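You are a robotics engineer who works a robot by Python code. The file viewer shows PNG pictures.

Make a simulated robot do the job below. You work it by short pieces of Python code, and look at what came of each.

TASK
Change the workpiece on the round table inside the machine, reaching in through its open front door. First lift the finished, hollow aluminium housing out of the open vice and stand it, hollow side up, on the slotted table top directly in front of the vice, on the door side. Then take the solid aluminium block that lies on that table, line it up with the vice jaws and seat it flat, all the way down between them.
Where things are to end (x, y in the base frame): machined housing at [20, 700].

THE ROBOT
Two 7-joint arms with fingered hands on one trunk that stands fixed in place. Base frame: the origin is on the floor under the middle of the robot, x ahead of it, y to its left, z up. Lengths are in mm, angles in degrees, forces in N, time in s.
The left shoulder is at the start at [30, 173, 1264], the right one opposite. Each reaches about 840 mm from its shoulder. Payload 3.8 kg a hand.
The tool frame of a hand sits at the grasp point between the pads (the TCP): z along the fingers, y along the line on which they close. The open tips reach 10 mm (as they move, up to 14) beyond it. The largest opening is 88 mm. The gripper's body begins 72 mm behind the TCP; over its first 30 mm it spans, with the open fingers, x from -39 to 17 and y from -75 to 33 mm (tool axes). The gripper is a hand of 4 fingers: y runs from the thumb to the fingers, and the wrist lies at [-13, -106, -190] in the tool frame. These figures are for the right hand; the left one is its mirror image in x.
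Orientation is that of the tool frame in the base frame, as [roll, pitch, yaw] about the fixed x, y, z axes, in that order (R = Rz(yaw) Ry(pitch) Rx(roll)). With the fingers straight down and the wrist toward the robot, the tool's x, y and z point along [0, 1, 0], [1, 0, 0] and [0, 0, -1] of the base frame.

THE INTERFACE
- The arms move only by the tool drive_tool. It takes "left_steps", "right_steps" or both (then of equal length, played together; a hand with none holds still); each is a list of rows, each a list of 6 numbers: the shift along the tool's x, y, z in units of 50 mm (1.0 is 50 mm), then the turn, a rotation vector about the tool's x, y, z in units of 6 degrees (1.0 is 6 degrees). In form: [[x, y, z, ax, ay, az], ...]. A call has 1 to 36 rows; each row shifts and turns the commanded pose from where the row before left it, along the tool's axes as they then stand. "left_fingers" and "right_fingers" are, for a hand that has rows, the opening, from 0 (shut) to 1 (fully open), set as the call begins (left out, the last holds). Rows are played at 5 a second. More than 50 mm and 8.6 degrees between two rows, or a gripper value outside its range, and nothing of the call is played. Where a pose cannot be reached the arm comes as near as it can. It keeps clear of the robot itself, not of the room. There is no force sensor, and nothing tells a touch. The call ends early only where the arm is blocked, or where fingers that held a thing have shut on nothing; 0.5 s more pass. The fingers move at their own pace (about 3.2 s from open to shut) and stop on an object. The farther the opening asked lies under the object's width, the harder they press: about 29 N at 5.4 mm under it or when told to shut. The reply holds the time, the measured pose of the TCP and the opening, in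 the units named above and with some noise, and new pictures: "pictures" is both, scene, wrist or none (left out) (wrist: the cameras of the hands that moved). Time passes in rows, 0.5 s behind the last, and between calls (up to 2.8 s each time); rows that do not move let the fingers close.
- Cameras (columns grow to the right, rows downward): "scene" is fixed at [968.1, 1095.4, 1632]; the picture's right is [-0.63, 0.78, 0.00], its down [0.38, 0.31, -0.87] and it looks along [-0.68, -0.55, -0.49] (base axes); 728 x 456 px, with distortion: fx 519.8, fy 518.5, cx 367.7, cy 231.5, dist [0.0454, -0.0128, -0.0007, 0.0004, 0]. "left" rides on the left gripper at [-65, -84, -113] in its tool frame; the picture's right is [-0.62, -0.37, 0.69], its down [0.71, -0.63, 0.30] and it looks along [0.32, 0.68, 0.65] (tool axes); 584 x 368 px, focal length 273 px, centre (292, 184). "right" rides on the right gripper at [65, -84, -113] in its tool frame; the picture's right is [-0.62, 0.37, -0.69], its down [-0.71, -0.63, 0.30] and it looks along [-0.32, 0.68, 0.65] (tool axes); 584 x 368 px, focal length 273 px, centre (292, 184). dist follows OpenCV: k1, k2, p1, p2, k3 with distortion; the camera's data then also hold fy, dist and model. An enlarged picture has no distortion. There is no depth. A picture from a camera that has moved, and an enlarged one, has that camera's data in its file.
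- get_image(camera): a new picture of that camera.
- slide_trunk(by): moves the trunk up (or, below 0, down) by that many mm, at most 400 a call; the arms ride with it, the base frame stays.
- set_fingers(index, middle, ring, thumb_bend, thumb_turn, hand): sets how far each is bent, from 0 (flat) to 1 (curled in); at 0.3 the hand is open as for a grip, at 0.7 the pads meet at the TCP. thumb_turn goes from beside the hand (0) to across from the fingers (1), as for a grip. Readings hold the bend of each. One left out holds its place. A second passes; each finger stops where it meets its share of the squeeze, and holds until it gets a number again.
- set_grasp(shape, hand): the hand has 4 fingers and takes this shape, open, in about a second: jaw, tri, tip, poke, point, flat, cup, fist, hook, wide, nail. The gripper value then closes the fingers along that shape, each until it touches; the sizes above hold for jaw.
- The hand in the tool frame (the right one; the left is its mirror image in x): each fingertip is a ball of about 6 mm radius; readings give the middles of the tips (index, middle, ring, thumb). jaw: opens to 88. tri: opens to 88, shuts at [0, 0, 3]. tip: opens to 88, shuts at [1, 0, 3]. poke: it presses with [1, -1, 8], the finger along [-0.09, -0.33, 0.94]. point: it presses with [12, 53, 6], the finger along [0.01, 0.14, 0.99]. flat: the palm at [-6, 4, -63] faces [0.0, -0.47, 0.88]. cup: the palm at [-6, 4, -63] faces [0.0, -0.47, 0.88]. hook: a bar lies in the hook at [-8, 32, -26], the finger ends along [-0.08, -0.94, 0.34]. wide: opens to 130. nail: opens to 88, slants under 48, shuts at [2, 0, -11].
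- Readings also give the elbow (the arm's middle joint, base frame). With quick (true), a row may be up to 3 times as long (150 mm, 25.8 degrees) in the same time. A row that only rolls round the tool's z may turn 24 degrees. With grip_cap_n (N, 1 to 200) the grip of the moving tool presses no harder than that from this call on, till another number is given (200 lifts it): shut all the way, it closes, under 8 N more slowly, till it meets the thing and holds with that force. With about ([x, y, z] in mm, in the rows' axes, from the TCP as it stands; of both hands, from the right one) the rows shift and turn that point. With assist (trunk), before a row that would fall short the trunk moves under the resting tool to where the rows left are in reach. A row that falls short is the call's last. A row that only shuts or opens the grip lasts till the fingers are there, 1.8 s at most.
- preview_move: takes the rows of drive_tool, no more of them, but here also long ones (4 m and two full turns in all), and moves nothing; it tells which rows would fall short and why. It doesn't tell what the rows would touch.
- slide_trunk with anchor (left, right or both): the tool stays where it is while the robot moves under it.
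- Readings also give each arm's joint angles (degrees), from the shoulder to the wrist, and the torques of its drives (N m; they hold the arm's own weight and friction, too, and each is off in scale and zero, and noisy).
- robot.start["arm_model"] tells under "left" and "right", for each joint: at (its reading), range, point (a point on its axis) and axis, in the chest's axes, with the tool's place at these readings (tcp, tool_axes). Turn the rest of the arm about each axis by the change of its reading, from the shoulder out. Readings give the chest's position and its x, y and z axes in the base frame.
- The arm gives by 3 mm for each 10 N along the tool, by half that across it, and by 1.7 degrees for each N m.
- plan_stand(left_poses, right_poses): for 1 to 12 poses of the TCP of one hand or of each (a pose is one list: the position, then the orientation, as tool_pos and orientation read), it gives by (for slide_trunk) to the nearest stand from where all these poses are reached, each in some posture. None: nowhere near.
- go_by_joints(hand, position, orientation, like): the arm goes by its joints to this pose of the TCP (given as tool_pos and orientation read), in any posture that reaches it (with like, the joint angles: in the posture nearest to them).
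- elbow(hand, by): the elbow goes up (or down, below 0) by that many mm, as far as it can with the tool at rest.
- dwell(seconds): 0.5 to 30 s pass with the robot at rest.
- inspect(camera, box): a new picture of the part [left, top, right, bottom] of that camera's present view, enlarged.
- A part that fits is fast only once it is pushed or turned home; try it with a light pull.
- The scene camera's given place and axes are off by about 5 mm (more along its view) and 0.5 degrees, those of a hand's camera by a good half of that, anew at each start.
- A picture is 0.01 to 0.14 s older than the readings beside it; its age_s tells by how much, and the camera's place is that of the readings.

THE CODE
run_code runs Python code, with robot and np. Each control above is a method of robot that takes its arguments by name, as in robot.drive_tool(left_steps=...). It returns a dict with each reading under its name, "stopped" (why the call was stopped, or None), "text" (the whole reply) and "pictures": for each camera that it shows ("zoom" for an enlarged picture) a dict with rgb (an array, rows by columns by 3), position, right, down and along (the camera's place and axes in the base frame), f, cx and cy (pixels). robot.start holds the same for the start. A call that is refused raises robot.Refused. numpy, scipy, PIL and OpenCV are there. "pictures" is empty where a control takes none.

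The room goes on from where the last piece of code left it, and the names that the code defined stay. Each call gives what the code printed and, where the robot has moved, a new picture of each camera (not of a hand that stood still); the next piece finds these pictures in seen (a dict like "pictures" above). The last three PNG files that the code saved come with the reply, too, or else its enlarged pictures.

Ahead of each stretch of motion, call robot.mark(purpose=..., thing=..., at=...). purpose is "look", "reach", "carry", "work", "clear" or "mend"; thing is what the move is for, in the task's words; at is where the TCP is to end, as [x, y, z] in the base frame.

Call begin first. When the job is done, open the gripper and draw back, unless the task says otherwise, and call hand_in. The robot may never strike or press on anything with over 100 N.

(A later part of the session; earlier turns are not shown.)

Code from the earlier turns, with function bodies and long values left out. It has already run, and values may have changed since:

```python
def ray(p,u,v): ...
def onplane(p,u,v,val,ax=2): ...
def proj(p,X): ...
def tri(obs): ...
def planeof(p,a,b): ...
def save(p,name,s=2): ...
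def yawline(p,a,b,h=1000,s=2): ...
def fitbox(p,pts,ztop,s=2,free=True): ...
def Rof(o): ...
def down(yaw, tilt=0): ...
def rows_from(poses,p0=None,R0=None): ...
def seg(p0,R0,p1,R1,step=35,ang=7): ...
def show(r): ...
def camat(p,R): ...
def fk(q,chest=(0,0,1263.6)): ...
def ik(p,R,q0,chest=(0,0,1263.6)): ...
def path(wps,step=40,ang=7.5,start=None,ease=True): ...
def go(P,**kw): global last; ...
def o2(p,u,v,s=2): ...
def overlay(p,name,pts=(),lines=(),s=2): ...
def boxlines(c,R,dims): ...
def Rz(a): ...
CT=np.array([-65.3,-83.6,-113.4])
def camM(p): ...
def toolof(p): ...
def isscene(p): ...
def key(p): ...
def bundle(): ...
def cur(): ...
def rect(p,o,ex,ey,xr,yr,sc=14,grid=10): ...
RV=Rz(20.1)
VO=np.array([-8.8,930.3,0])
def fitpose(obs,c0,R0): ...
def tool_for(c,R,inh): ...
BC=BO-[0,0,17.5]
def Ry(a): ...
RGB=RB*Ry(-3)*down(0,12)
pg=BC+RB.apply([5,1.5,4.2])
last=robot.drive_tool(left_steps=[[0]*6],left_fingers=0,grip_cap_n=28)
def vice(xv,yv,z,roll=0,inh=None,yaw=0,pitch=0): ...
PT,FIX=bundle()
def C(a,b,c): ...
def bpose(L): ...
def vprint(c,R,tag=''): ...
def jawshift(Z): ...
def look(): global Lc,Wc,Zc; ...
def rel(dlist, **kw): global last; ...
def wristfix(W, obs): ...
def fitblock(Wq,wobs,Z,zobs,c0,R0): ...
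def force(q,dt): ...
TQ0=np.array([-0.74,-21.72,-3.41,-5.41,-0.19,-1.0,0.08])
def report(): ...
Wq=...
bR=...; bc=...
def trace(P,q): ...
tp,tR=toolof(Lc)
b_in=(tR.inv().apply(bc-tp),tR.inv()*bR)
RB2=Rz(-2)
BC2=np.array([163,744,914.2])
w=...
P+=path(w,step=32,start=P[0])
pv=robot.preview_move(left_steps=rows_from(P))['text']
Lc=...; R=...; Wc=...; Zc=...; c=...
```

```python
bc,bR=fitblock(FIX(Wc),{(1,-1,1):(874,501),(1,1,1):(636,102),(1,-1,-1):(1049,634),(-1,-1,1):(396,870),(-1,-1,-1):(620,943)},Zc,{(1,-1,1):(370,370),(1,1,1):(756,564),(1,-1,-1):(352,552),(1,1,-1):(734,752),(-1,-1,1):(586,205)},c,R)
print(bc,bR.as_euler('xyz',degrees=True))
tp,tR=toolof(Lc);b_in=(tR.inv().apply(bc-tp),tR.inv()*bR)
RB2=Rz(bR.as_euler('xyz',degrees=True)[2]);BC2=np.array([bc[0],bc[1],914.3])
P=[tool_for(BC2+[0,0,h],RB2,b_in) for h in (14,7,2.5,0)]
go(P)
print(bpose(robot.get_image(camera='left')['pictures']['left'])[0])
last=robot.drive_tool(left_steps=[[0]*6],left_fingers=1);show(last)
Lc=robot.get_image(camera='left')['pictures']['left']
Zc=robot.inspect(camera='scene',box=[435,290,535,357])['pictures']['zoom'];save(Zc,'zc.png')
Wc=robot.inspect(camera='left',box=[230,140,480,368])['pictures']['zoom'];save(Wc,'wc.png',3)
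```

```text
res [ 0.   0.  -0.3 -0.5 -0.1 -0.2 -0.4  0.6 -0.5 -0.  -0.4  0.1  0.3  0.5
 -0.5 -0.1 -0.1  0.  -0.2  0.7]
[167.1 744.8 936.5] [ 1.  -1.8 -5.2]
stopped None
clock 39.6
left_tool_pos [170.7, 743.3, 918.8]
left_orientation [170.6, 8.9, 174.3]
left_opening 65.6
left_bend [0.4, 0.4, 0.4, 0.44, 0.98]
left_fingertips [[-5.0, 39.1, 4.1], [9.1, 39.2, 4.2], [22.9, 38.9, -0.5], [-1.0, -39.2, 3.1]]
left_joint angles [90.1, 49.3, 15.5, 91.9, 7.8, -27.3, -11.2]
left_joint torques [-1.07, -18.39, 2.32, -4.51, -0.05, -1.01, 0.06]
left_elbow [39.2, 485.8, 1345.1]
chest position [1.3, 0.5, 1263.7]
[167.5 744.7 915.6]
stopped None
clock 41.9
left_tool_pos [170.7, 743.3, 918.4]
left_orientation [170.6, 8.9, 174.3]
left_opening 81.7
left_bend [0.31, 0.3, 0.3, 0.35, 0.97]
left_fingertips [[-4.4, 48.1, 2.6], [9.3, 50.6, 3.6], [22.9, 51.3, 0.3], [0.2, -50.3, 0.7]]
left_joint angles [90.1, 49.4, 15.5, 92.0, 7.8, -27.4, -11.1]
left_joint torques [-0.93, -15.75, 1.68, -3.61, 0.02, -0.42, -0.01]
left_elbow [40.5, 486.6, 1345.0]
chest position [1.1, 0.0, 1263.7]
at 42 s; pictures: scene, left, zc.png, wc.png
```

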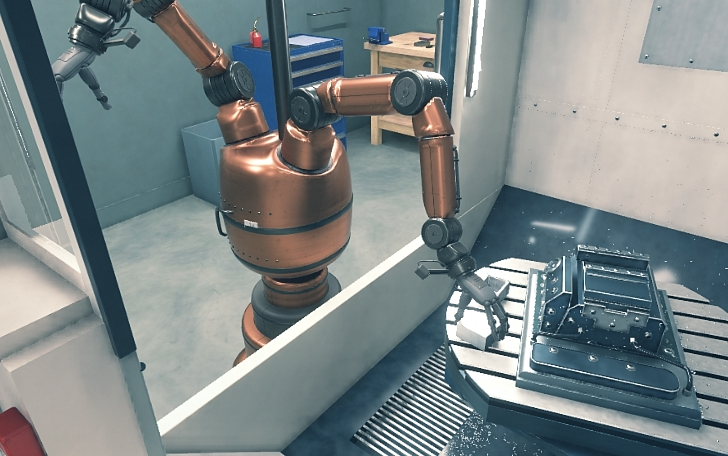

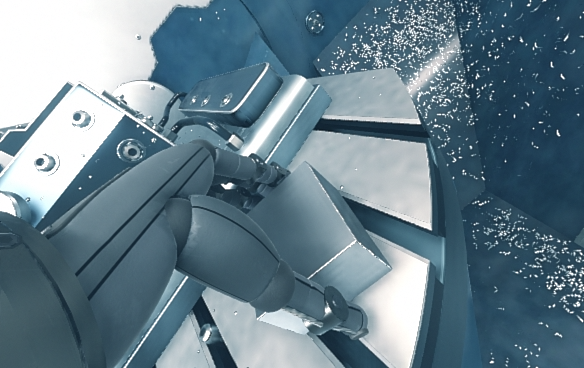

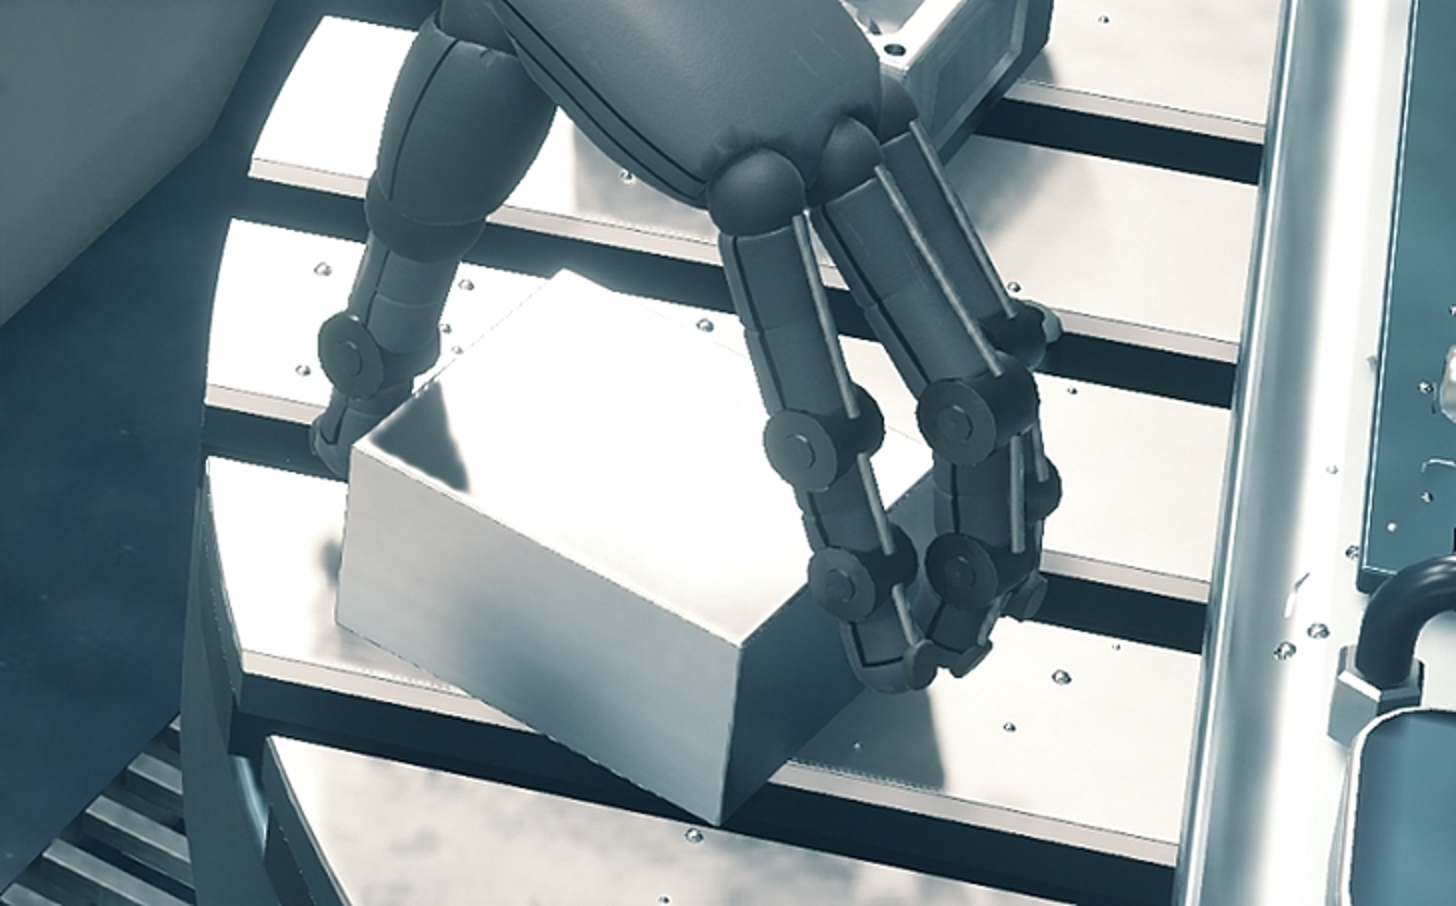

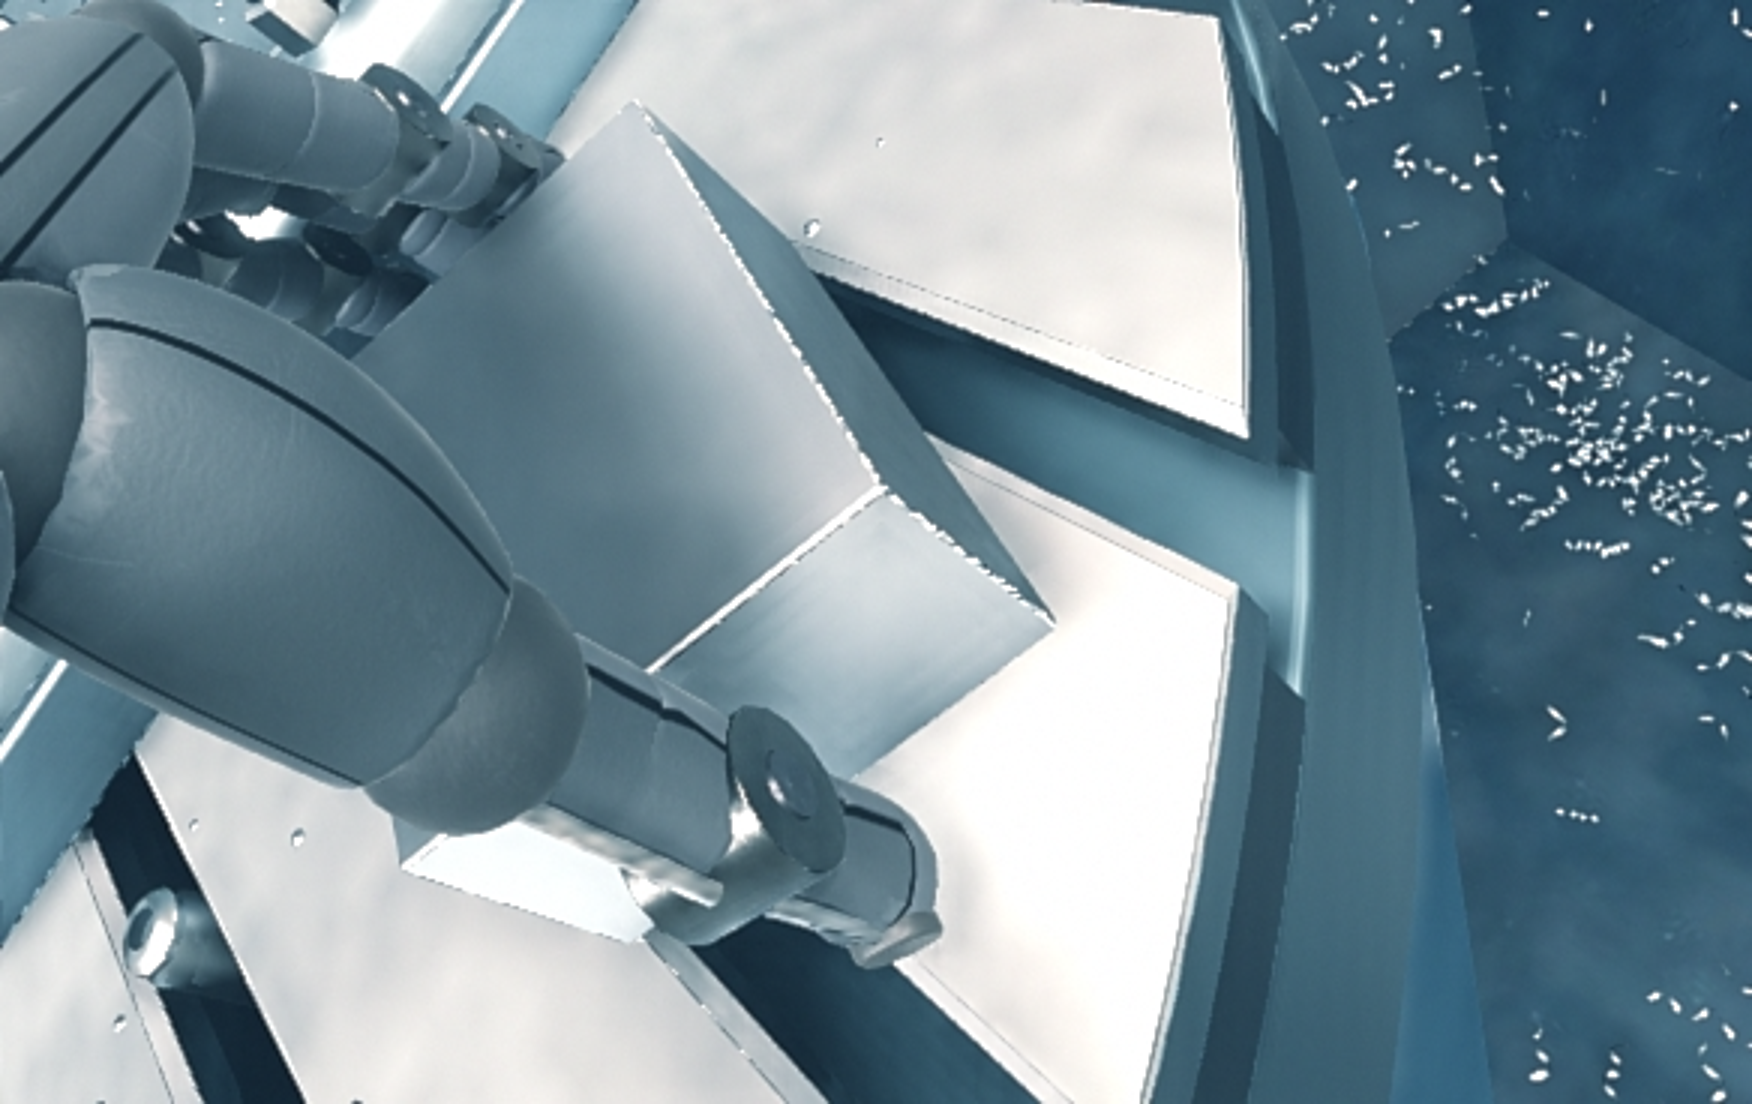

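```python
bc,bR=fitblock(FIX(Wc),{(1,-1,1):(882,488),(1,1,1):(635,100),(1,-1,-1):(1055,624),(-1,-1,1):(402,869),(-1,-1,-1):(630,941)},Zc,{(1,-1,1):(353,444),(1,1,1):(739,645),(1,-1,-1):(335,622),(1,1,-1):(718,827),(-1,-1,1):(565,268)},BC2,RB2)
print(bc,bR.as_euler('xyz',degrees=True))
BC3=np.array([bc[0],bc[1],914.4]);RB3=Rz(bR.as_euler('xyz',degrees=True)[2])
HAND={'index':[(-5,49.5,2),(-5.6,44.4,-10.8),(-7.5,37,-30.8),(-10,22,-60)],'middle':[(9.3,50,3),(9.3,52,-11),(9.3,50,-33),(9.3,24,-62)],
'ring':[(23,50,0.4),(24.5,49,-13),(26.5,43,-33),(29,22,-62)],'thumb':[(0,-50,1.5),(-2,-45,-16.7),(-3,-40,-42),(-3,-28,-80)]}
def boxd(X,c,R,h):
    q=np.abs(R.inv().apply(X-c))-h;return np.linalg.norm(np.maximum(q,0),axis=1)+np.minimum(q.max(1),0)
def clear(p,R,boxes):
    out=[]
    for k,v in HAND.items():
        v=np.array(v,float);X=p+R.apply(np.concatenate([np.linspace(v[i],v[i+1],12) for i in range(3)]))
        out.append(min(boxd(X,*b).min() for b in boxes)-6.7)
    return np.array(out)
def grip(gx,gy,gz,roll,tilt):
    R=RB3*Ry(roll)*down(0,tilt);return BC3+RB3.apply([gx,gy,gz])-R.apply([9,0,2]),R
G=grip(12,1.2,1.8,43,4)
P=path([grip(3,1.5,12,0,7),grip(13,1.5,14,22,5),grip(17,1.5,9,38,4),G],step=14,ang=7.5)
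blk=[(BC3,RB3,np.array([30,35,17.5]))];tab=[(np.array([100,800,846.7]),Rz(0),np.array([400,400,50]))]
for p,R in [toolof(Lc)]+P: print(p,clear(p,R,blk),clear(p,R,tab),p+R.apply(CT))
b_in=(G[1].inv().apply(BC3-G[0]),G[1].inv()*RB3)
def vb(x0,x1,y,z0,z1): return (VO+RV.apply([(x0+x1)/2,0,(z0+z1)/2]),RV,np.array([(x1-x0)/2,y,(z1-z0)/2]))
VB=[vb(-42,-29.3,64,1068,1076),vb(-60,-28.5,66,1030,1068.7),vb(29.9,42.5,55,1066,1074),vb(28.5,102,56,1043,1066.6),vb(-29,104,55,1000,1043.2)]
F=vice(1.5,-3,1073.2,-90);print(F[0],F[1].as_euler('xyz',degrees=True),clear(*F,VB))
P2=path([tool_for(BC3+[-5,0,50],RB3*Ry(-30),b_in),tool_for(BC3+[-15,0,150],Rz(5)*Ry(-65),b_in),vice(60,-185,1135,-85,yaw=-5),vice(12,-65,1145,-90),vice(1.5,-5,1120,-90),F],start=G)
print(len(P),len(P2),robot.preview_move(left_steps=rows_from(P+P2))['text'])
```

```text
res [-0.   0.1 -0.2 -0.6  0.2 -0.2 -0.1  0.5 -0.5  0.1 -0.2  0.3  0.4  0.5
 -0.1 -0.4 -0.1 -0.3 -0.1  0.6]
[167.5 744.3 915.2] [ 0.1 -0.3 -4.4]
[170.8 744.1 918.4] [2.  8.2 5.5 5.2] [21.9 18.8 19.2  5.5] [ 209.6  638.5 1025.5]
[173.3 744.4 921.5] [3.8 8.8 7.  4.8] [24.3 21.7 22.6  9. ] [ 216.8  639.8 1027.7]
[177.9 744.6 927.5] [6.9 9.4 9.  4.8] [28.8 27.3 29.4 16. ] [ 231.1  642.1 1031.3]
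[182.1 744.5 928.3] [7.1 9.7 9.7 4.6] [28.3 28.4 31.9 17.7] [ 247.2  643.2 1026.3]
[185.4 744.3 928. ] [ 6.5  9.7 10.2  4.5] [26.9 28.6 33.6 17.9] [ 261.2  643.3 1018.3]
[188.  744.1 927.5] [ 5.6  9.7 10.7  4.4] [25.2 28.5 34.9 18.1] [ 273.7  643.3 1008.8]
[190.  743.9 926.7] [ 5.   9.7 11.1  4.2] [23.4 28.2 35.9 18. ] [284.4 643.4 998.1]
[191.7 743.8 924.6] [ 5.   9.7 11.   3.7] [20.4 26.7 35.7 16.5] [293.9 643.5 984.8]
[192.8 743.7 920.9] [ 6.   9.7 10.3  4. ] [15.8 23.4 33.6 13.4] [301.3 643.6 969. ]
[190.6 743.7 915.6] [5.  9.6 9.4 3.7] [10.  18.6 29.6  8.4] [302.9 643.6 954.1]
[187.5 743.8 911.5] [3.3 9.3 8.6 3.3] [ 5.8 14.8 26.1  4.5] [301.1 643.6 945.5]
[  -4.   930.  1093.1] [ 176.    47.  -159.9] [26.5 19.5  4.6 20.3]
10 20 every row is in reach
left fingertips at the last pose, as now bent (base frame): [[-17.0, 978.0, 1096.0], [-26.0, 976.0, 1085.0], [-38.0, 972.0, 1078.0], [17.0, 885.0, 1089.0]]
at 44 s; pictures: scene
```

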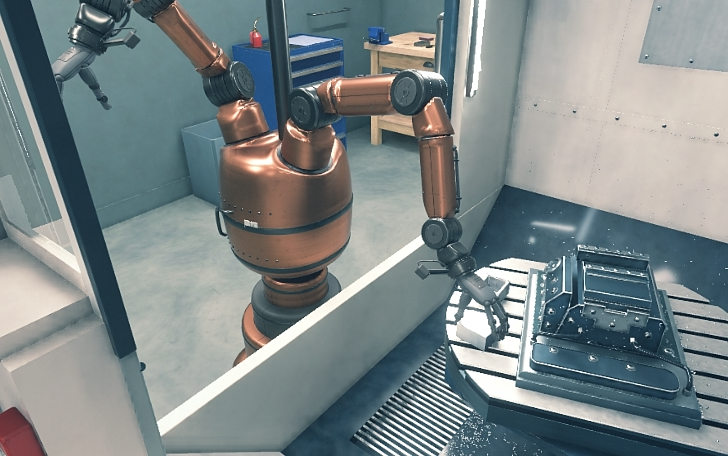

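```python
G=grip(12.5,1.0,1.0,42,4)
P=path([grip(3,1.5,9,0,7),grip(11,1.5,10,22,5),grip(14,1.3,6,37,4),G],step=14,ang=7.5)
print(np.min([clear(p,R,blk) for p,R in P],0),np.min([clear(p,R,tab) for p,R in P],0))
robot.mark(purpose='reach',thing='solid aluminium block',at=[float(a) for a in G[0]])
go(P)
Lc=robot.get_image(camera='left')['pictures']['left'];tp,tR=toolof(Lc);print(tp,G[0],(tR*G[1].inv()).as_rotvec(degrees=True))
for t in last['left_fingertips']: print(RB3.inv().apply(tp+tR.apply(t)-BC3))
Zc=robot.inspect(camera='scene',box=[425,290,535,365])['pictures']['zoom'];save(Zc,'zc.png')
Wc=robot.inspect(camera='left',box=[200,140,450,368])['pictures']['zoom'];overlay(FIX(Wc),'wc.png',[],boxlines(BC3,RB3,(60,70,35)))
```

```text
[3.  8.9 6.9 3.2] [ 5.2 14.1 22.   3.8]
stopped None
clock 48.6
left_tool_pos [187.2, 742.7, 910.3]
left_orientation [176.4, -42.2, 175.1]
left_opening 81.7
left_bend [0.31, 0.3, 0.3, 0.35, 0.97]
left_fingertips [[-4.8, 48.5, 2.7], [9.3, 50.6, 3.6], [22.9, 51.3, 0.3], [0.2, -50.3, 0.7]]
left_joint angles [47.3, 65.2, -27.8, 68.1, 102.7, -39.1, -96.1]
left_joint torques [-3.32, -17.17, -2.0, -3.68, -0.28, -0.34, 0.1]
left_elbow [224.9, 431.2, 1283.0]
chest position [1.3, 0.1, 1264.0]
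[187.7 742.4 910.7] [188.  743.6 910.9] [-0.4  0.2 -0.3]
[24.5 48.3 -6.7]
[13.6 50.5  2.1]
[ 5.7 51.1 13.7]
[ 17.1 -50.4  -6.3]
at 49 s; pictures: scene, left, zc.png, wc.png
```

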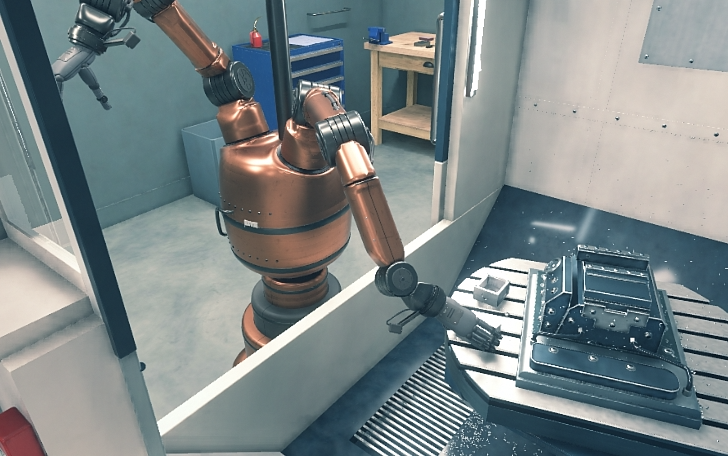

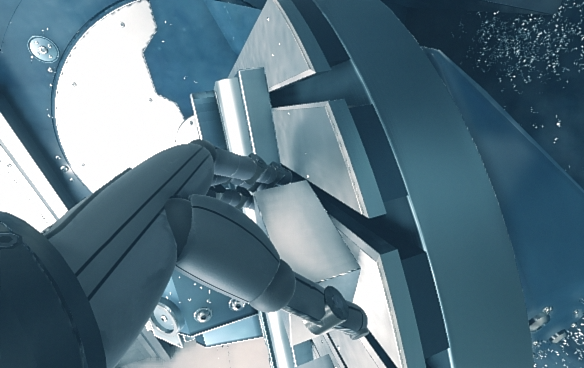

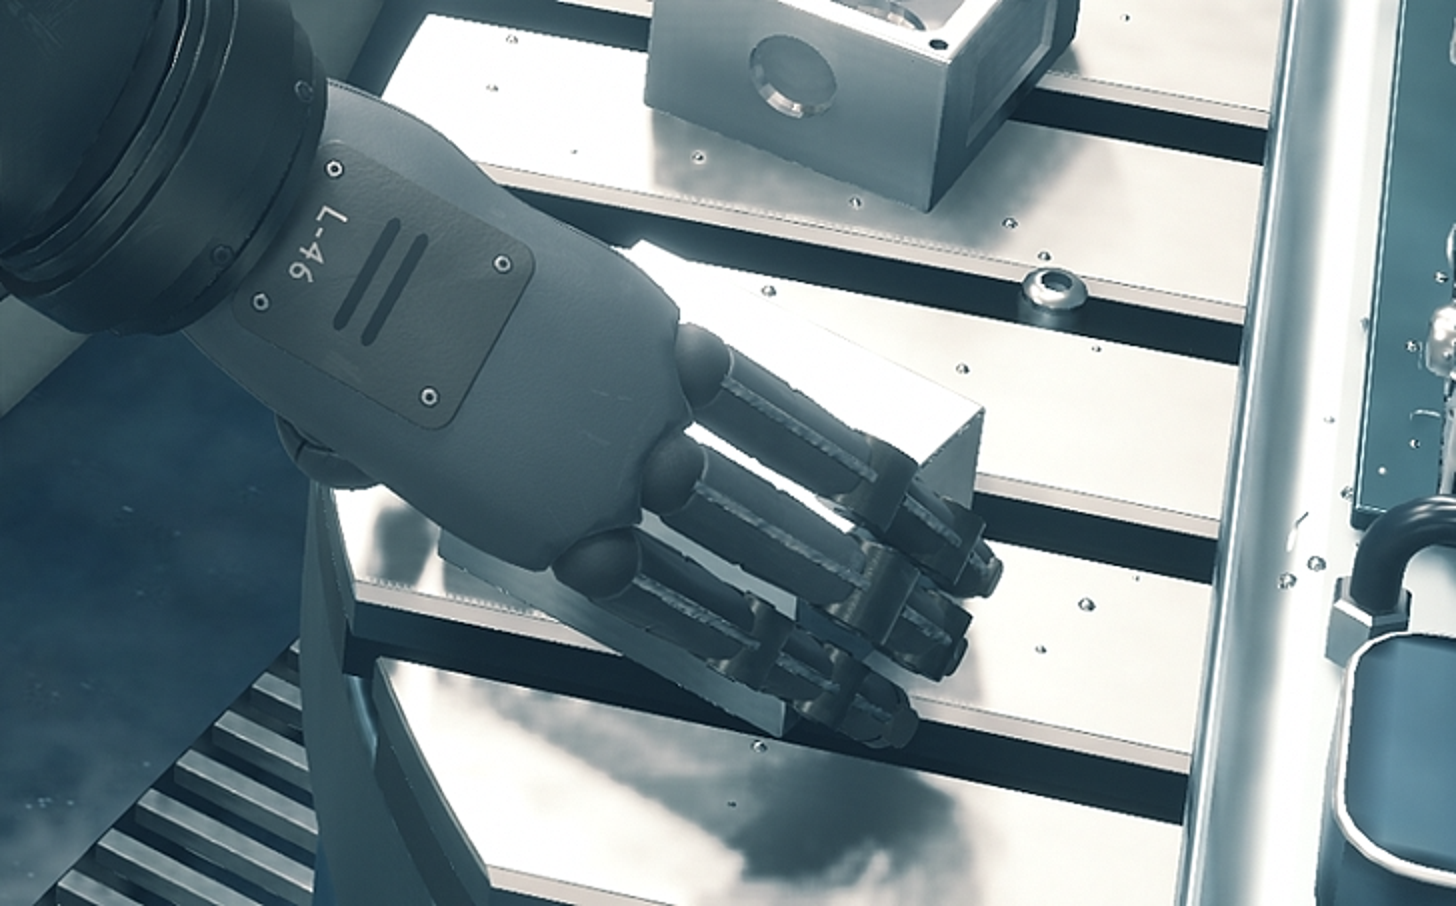

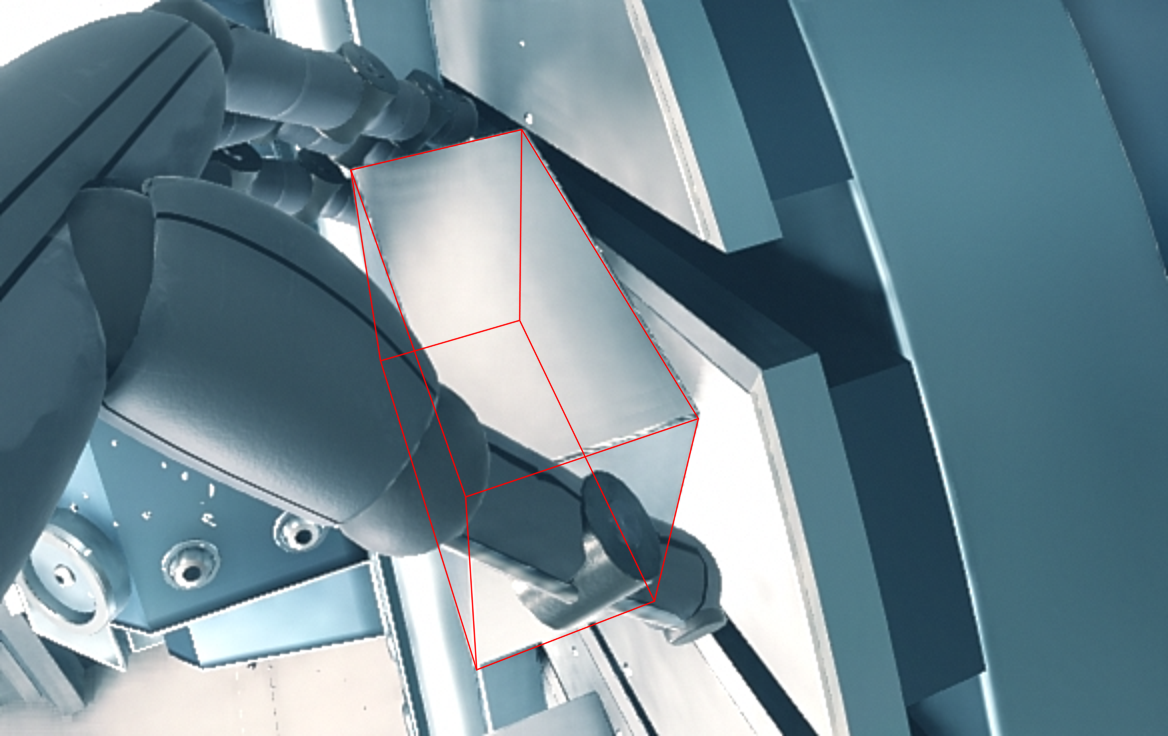

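```python
last=robot.drive_tool(left_steps=[[0]*6],left_fingers=0,grip_cap_n=24);show(last)
Lc=robot.get_image(camera='left')['pictures']['left'];tp,tR=toolof(Lc)
for t in last['left_fingertips']: print(RB3.inv().apply(tp+tR.apply(t)-BC3))
Wc=robot.inspect(camera='left',box=[200,140,450,368])['pictures']['zoom'];overlay(FIX(Wc),'wc.png',[],boxlines(BC3,RB3,(60,70,35)))
b_in=(tR.inv().apply(BC3-tp),tR.inv()*RB3)
P2=path([tool_for(BC3+[-5,0,35],RB3*Ry(-28),b_in),tool_for(BC3+[-15,0,130],Rz(3)*Ry(-50),b_in),vice(62,-190,1130,-60,yaw=-6),vice(14,-70,1148,-78),vice(2,-15,1135,-88),vice(1.5,-4,1120,-90)],step=30,ang=7)
F=vice(1.5,-3,1073.2,-90)
print(len(P2),robot.preview_move(left_steps=rows_from(P2+[F]))['text'])
print(trace(P2+[F],np.array(last['left_joint angles'])))
CN=np.array([[a,b,c] for a in(-30,30) for b in(-35,35) for c in(-17.5,17.5)])
for p,R in P2:
    X=RV.inv().apply(p+R.apply(b_in[0])+(R*b_in[1]).apply(CN)-VO);print(X.min(0),X.max(0))
```

```text
stopped None
clock 53.0
left_tool_pos [187.6, 742.4, 910.2]
left_orientation [176.8, -41.9, 174.8]
left_opening 73.3
left_bend [0.36, 0.41, 0.41, 0.37, 0.99]
left_fingertips [[-6.9, 41.3, 5.3], [8.7, 37.3, 3.8], [22.8, 37.6, -0.4], [0.8, -39.6, 3.1]]
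left_joint angles [47.4, 65.2, -27.6, 68.1, 102.8, -39.0, -96.2]
left_joint torques [-3.01, -16.89, -2.28, -4.02, -0.28, -0.4, 0.12]
left_elbow [224.9, 431.2, 1283.0]
chest position [0.3, -0.1, 1265.9]
[23.9 41.3 -9.4]
[13.2 37.3  2. ]
[ 5.5 37.5 14.5]
[ 15.5 -39.5  -6.2]
20 every row is in reach
left fingertips at the last pose, as now bent (base frame): [[-12.0, 969.0, 1096.0], [-21.0, 962.0, 1085.0], [-33.0, 958.0, 1078.0], [13.0, 893.0, 1089.0]]
[[  47.4   63.9  -27.9   69.7  101.9  -36.6  -94.1    0.   222.8  432.7
  1290.2]
 [  47.4   61.   -28.8   73.7   99.3  -31.3  -88.8    0.   218.3  433.9
  1306. ]
 [  47.3   57.   -30.4   78.8   94.   -23.9  -80.3    0.   211.3  434.4
  1328.1]
 [  48.3   52.5  -30.5   83.4   83.9  -17.8  -68.6    0.   198.8  436.1
  1350.9]
 [  54.2   46.6  -23.3   87.4   68.5  -16.1  -56.1    0.   168.2  444.5
  1375.8]
 [  59.4   41.   -17.3   90.7   61.2  -15.1  -48.8    0.   141.2  446.
  1399.7]
 [  64.7   35.1  -11.8   93.8   56.4  -13.   -43.5    0.   114.4  441.4
  1425.7]
 [  71.1   29.7   -5.6   96.2   52.7  -10.3  -38.6    0.    88.1  433.5
  1448.5]
 [  74.3   25.6   -3.4   97.5   52.9   -7.7  -36.     0.    74.3  423.2
  1465.8]
 [  69.1   22.5  -11.7   97.1   57.8   -3.   -35.5    0.    78.5  409.9
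  1480.4]
 [  62.4   21.2  -22.8   95.4   58.1    2.8  -30.1    0.    85.7  400.8
  1488.2]
 [  63.    21.   -25.1   93.2   59.1    5.9  -27.4    0.    82.3  400.7
  1489.1]
 [  73.9   21.1  -15.8   90.5   67.5    7.6  -35.8    0.    61.6  408.3
  1485.2]
 [  80.2   23.2  -12.8   85.9   73.6   11.9  -39.8    0.    48.9  418.6
  1475.3]
 [  84.6   26.6  -12.4   79.8   76.1   17.1  -39.1    0.    38.6  431.6
  1460. ]
 [  88.3   30.9  -12.6   72.5   77.4   21.9  -36.1    0.    27.7  445.7
  1440.1]
 [  92.3   36.2  -11.9   64.    79.1   26.8  -33.4    0.    13.4  460.3
  1414.3]
 [  96.4   43.7  -11.1   52.5   80.4   31.9  -29.4    0.    -4.9  475.7
  1376.1]
 [  98.6   49.7  -10.6   43.6   80.9   34.5  -26.1    0.   -16.8  484.1
  1344.2]
 [  99.3   52.8  -10.3   39.6   81.2   35.1  -25.     0.   -21.5  487.3
  1327.4]
 [  99.9   58.5   -8.3   36.5   83.8   33.4  -29.4    0.   -26.   491.4
  1295. ]]
[  59.  -279.8  895.6] [ 143.9 -190.6  933.1]
[  57.2 -280.1  895.7] [ 144.5 -189.8  938.2]
[  54.7 -280.2  900.4] [ 144.5 -188.8  949.2]
[  52.5 -280.1  909.1] [ 144.  -188.   963.5]
[  50.8 -279.8  920.1] [ 143.  -187.4  979.3]
[  49.7 -278.9  939.3] [ 140.3 -187.8 1002.5]
[  48.4 -277.2  967.6] [ 136.6 -187.9 1033.7]
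[  46.8 -274.7  997.7] [ 131.7 -187.4 1065.6]
[  44.2 -270.2 1025.1] [ 125.2 -185.4 1094. ]
[  39.6 -259.3 1055. ] [ 116.3 -177.4 1124.5]
[  34.  -243.9 1081.2] [ 106.  -165.1 1150.8]
[  27.8 -226.7 1095.8] [  94.9 -150.8 1165.3]
[  20.  -205.3 1102.4] [  83.  -130.8 1171.9]
[  10.8 -178.4 1108. ] [  69.5 -105.3 1177. ]
[   1.6 -148.7 1112.1] [  55.7  -76.8 1180.2]
[  -6.3 -118.8 1114.6] [  42.8  -48.2 1181.3]
[ -12.2  -90.2 1114.3] [  32.1  -20.2 1179.2]
[ -16.3  -61.1 1108.6] [  23.2    8.9 1171.1]
[ -16.5  -44.7 1099.4] [  19.6   25.3 1160.1]
[ -16.  -39. 1090.] [  19.   31. 1150.]
at 53 s; pictures: scene, left, wc.png
```

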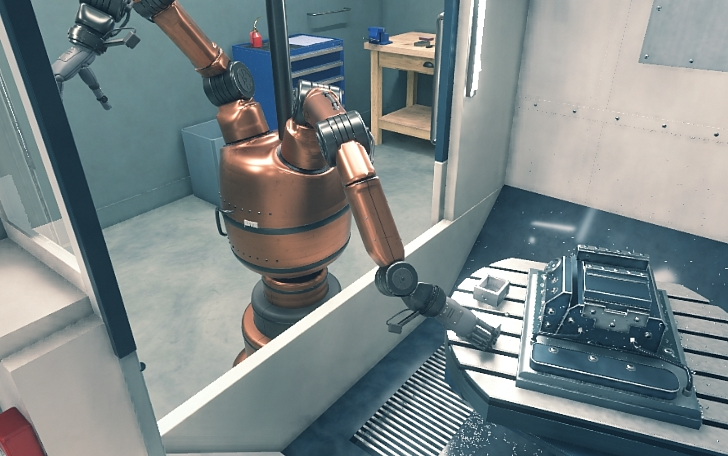

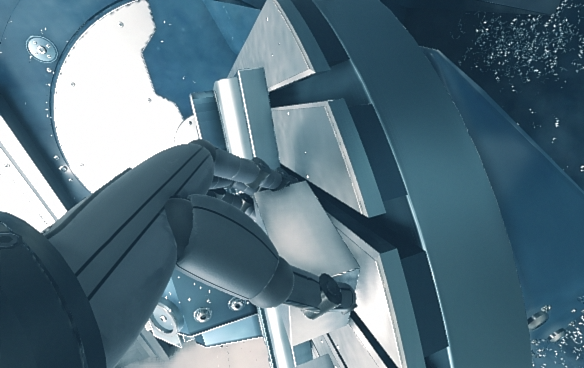

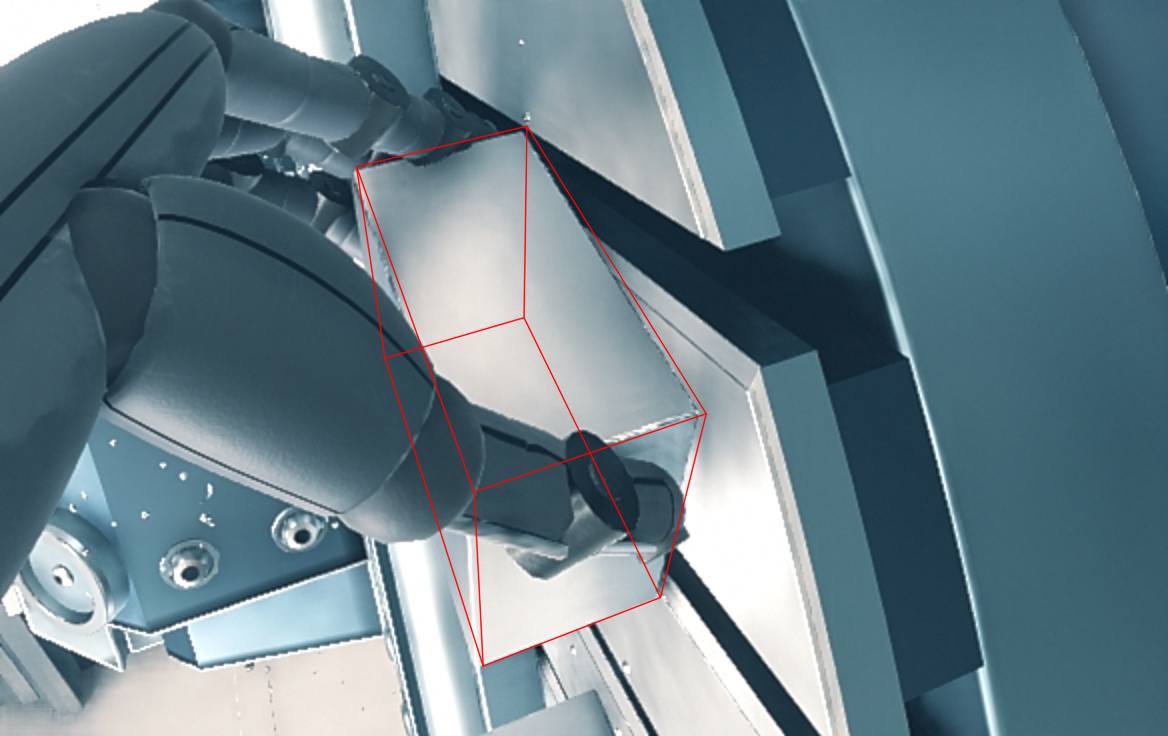

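```python
P=[tool_for(BC3+[dx,0,dz],RB3*Ry(a),b_in) for dx,dz,a in [(-0.5,3,-2.5),(-2,9,-8),(-3,17,-14.5),(-4,27,-21),(-5,37,-27),(-6,45,-31)]]
robot.mark(purpose='carry',thing='solid aluminium block',at=[float(a) for a in F[0]])
go(P)
Lc=robot.get_image(camera='left')['pictures']['left'];c,R=bpose(Lc)
Wc=robot.inspect(camera='left',box=[200,140,450,368])['pictures']['zoom'];overlay(FIX(Wc),'wc.png',[],boxlines(c,R,(60,70,35)))
Zc=robot.inspect(camera='scene',box=[425,280,535,355])['pictures']['zoom'];overlay(FIX(Zc),'zc.png',[],boxlines(c,R,(60,70,35)))
```

```text
stopped None
clock 54.7
left_tool_pos [182.0, 743.4, 965.3]
left_orientation [176.3, -10.8, 175.5]
left_opening 70.6
left_bend [0.38, 0.41, 0.41, 0.37, 0.98]
left_fingertips [[-4.6, 37.9, 5.4], [8.7, 37.3, 3.8], [22.8, 37.6, -0.4], [-1.7, -38.4, 3.2]]
left_joint angles [53.8, 44.8, -25.2, 89.1, 60.3, -12.9, -46.0]
left_joint torques [-2.02, -18.13, -1.7, -5.03, -0.08, -0.89, -0.03]
left_elbow [167.2, 440.5, 1385.5]
chest position [-0.0, 1.8, 1263.8]
at 55 s; pictures: scene, left, wc.png, zc.png
```

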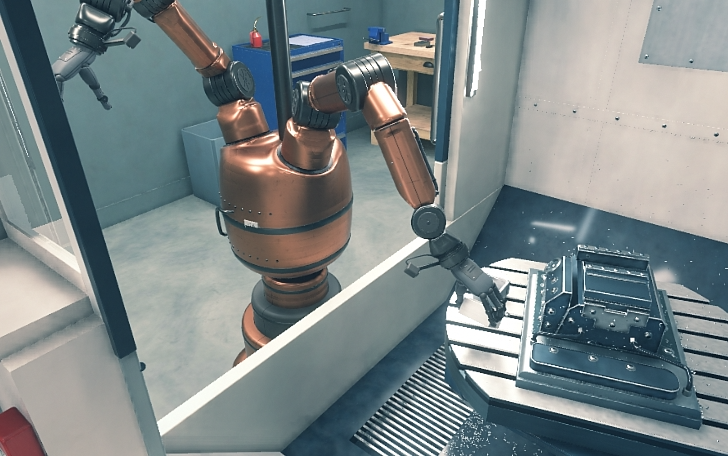

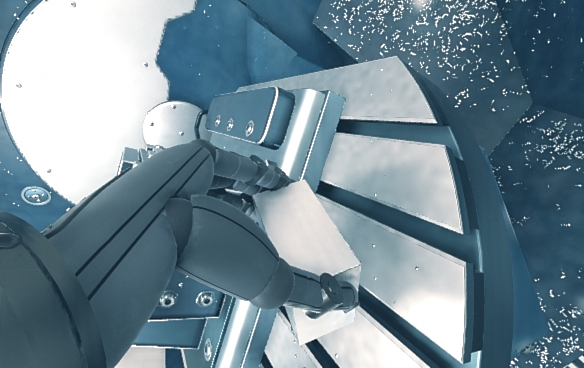

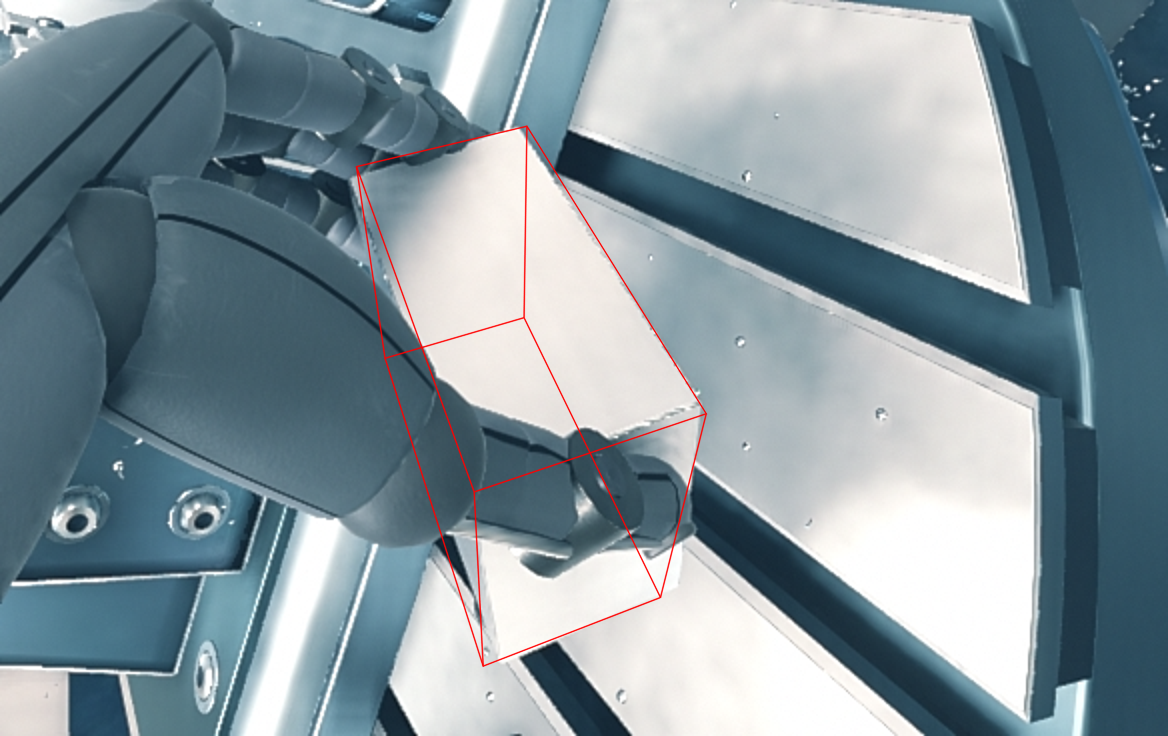

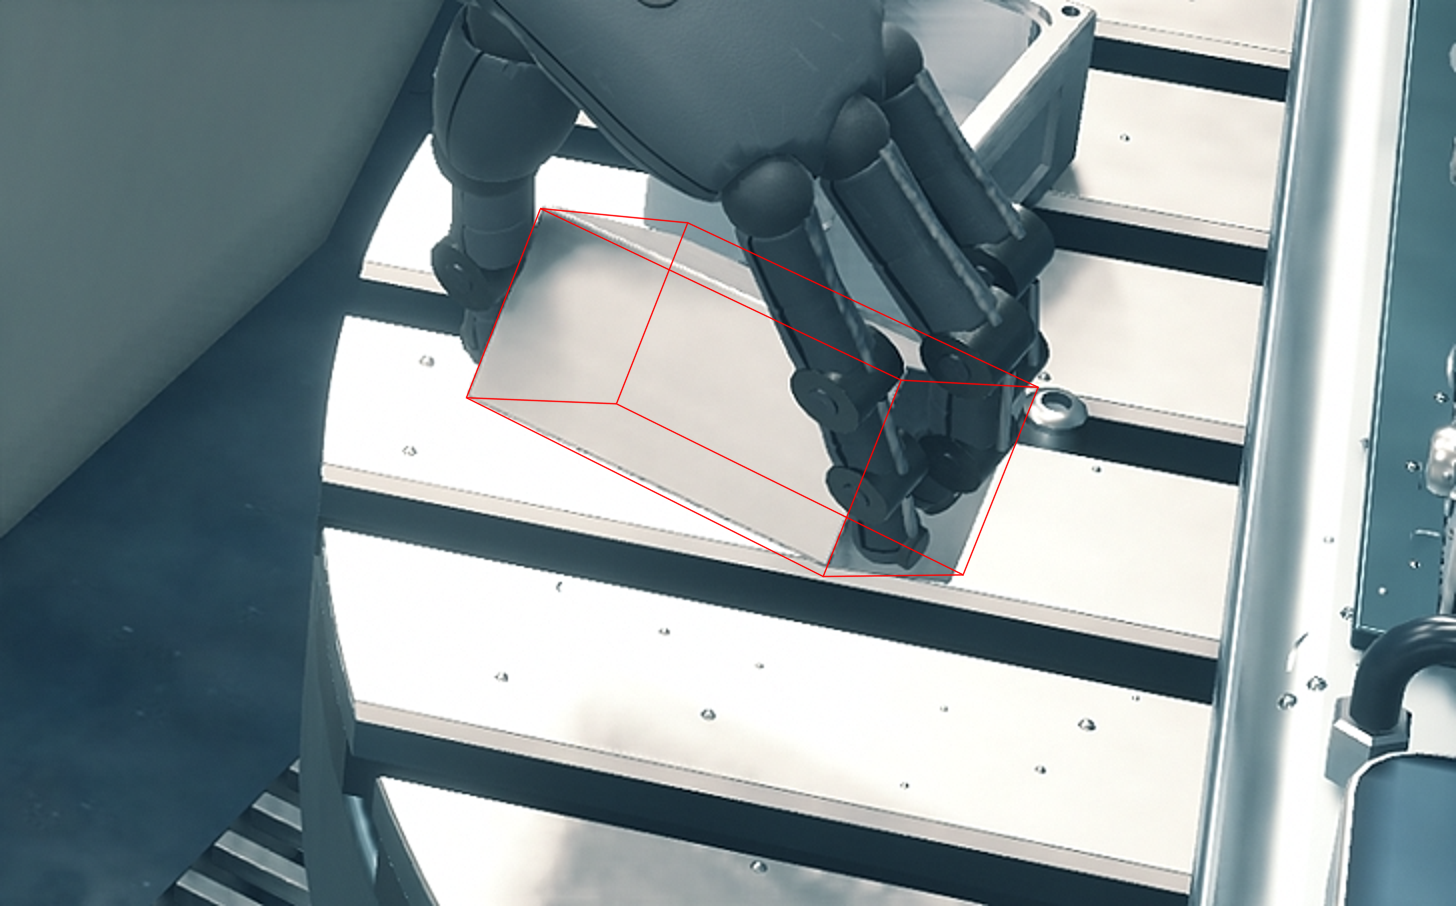

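```python
P2=path([tool_for(BC3+[-15,0,130],Rz(3)*Ry(-48),b_in),vice(62,-190,1130,-60,yaw=-6),vice(14,-70,1148,-77),vice(2,-15,1135,-86),vice(1.5,-4,1119,-88)],step=30,ang=7)
pv=robot.preview_move(left_steps=rows_from(P2+[F]))['text'];print(len(P2),pv)
if pv.startswith('every'):
    go(P2)
    Lc=robot.get_image(camera='left')['pictures']['left'];c,R=bpose(Lc);print(RV.inv().apply(c-VO))
    Wc=robot.inspect(camera='left',box=[230,140,480,368])['pictures']['zoom'];save(Wc,'wc.png',3)
    Zc=robot.inspect(camera='scene',box=[565,215,670,282])['pictures']['zoom'];save(Zc,'zc.png')
    for k in CN: print(np.sign(k),(proj(FIX(Wc),c+R.apply(k))+.5)*3,(proj(FIX(Zc),c+R.apply(k))+.5)*2)
```

```text
16 every row is in reach
left fingertips at the last pose, as now bent (base frame): [[-11.0, 967.0, 1097.0], [-20.0, 963.0, 1088.0], [-32.0, 958.0, 1080.0], [15.0, 893.0, 1092.0]]
stopped None
clock 58.6
left_tool_pos [-0.6, 928.3, 1139.4]
left_orientation [175.3, 45.6, -161.3]
left_opening 71.8
left_bend [0.36, 0.41, 0.42, 0.37, 0.99]
left_fingertips [[-4.4, 39.9, 4.7], [10.2, 37.0, 4.1], [22.9, 36.3, -0.1], [0.1, -40.4, 3.2]]
left_joint angles [99.0, 52.1, -9.8, 39.9, 77.6, 34.0, -23.9]
left_joint torques [1.42, -21.89, -0.34, -7.79, 0.89, 0.0, 0.15]
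left_elbow [-18.4, 486.4, 1330.8]
chest position [-0.1, 1.9, 1263.8]
[   3.5   -3.5 1119. ]
[-1. -1. -1.] [845.5 896.3] [439.6 550.1]
[-1. -1.  1.] [579.6 999.2] [433.2 424.2]
[-1.  1. -1.] [640.9 476.5] [969.4 629.5]
[-1.  1.  1.] [432.4 537.4] [948.3 498.9]
[ 1. -1. -1.] [914.2 620.6] [525.3 193.9]
[ 1. -1.  1.] [566.  737.9] [516.3  73.9]
[ 1.  1. -1.] [645.2 189.4] [1073.9  268.4]
[1. 1. 1.] [389.5 250. ] [1049.2  143.9]
at 59 s; pictures: scene, left, wc.png, zc.png
```

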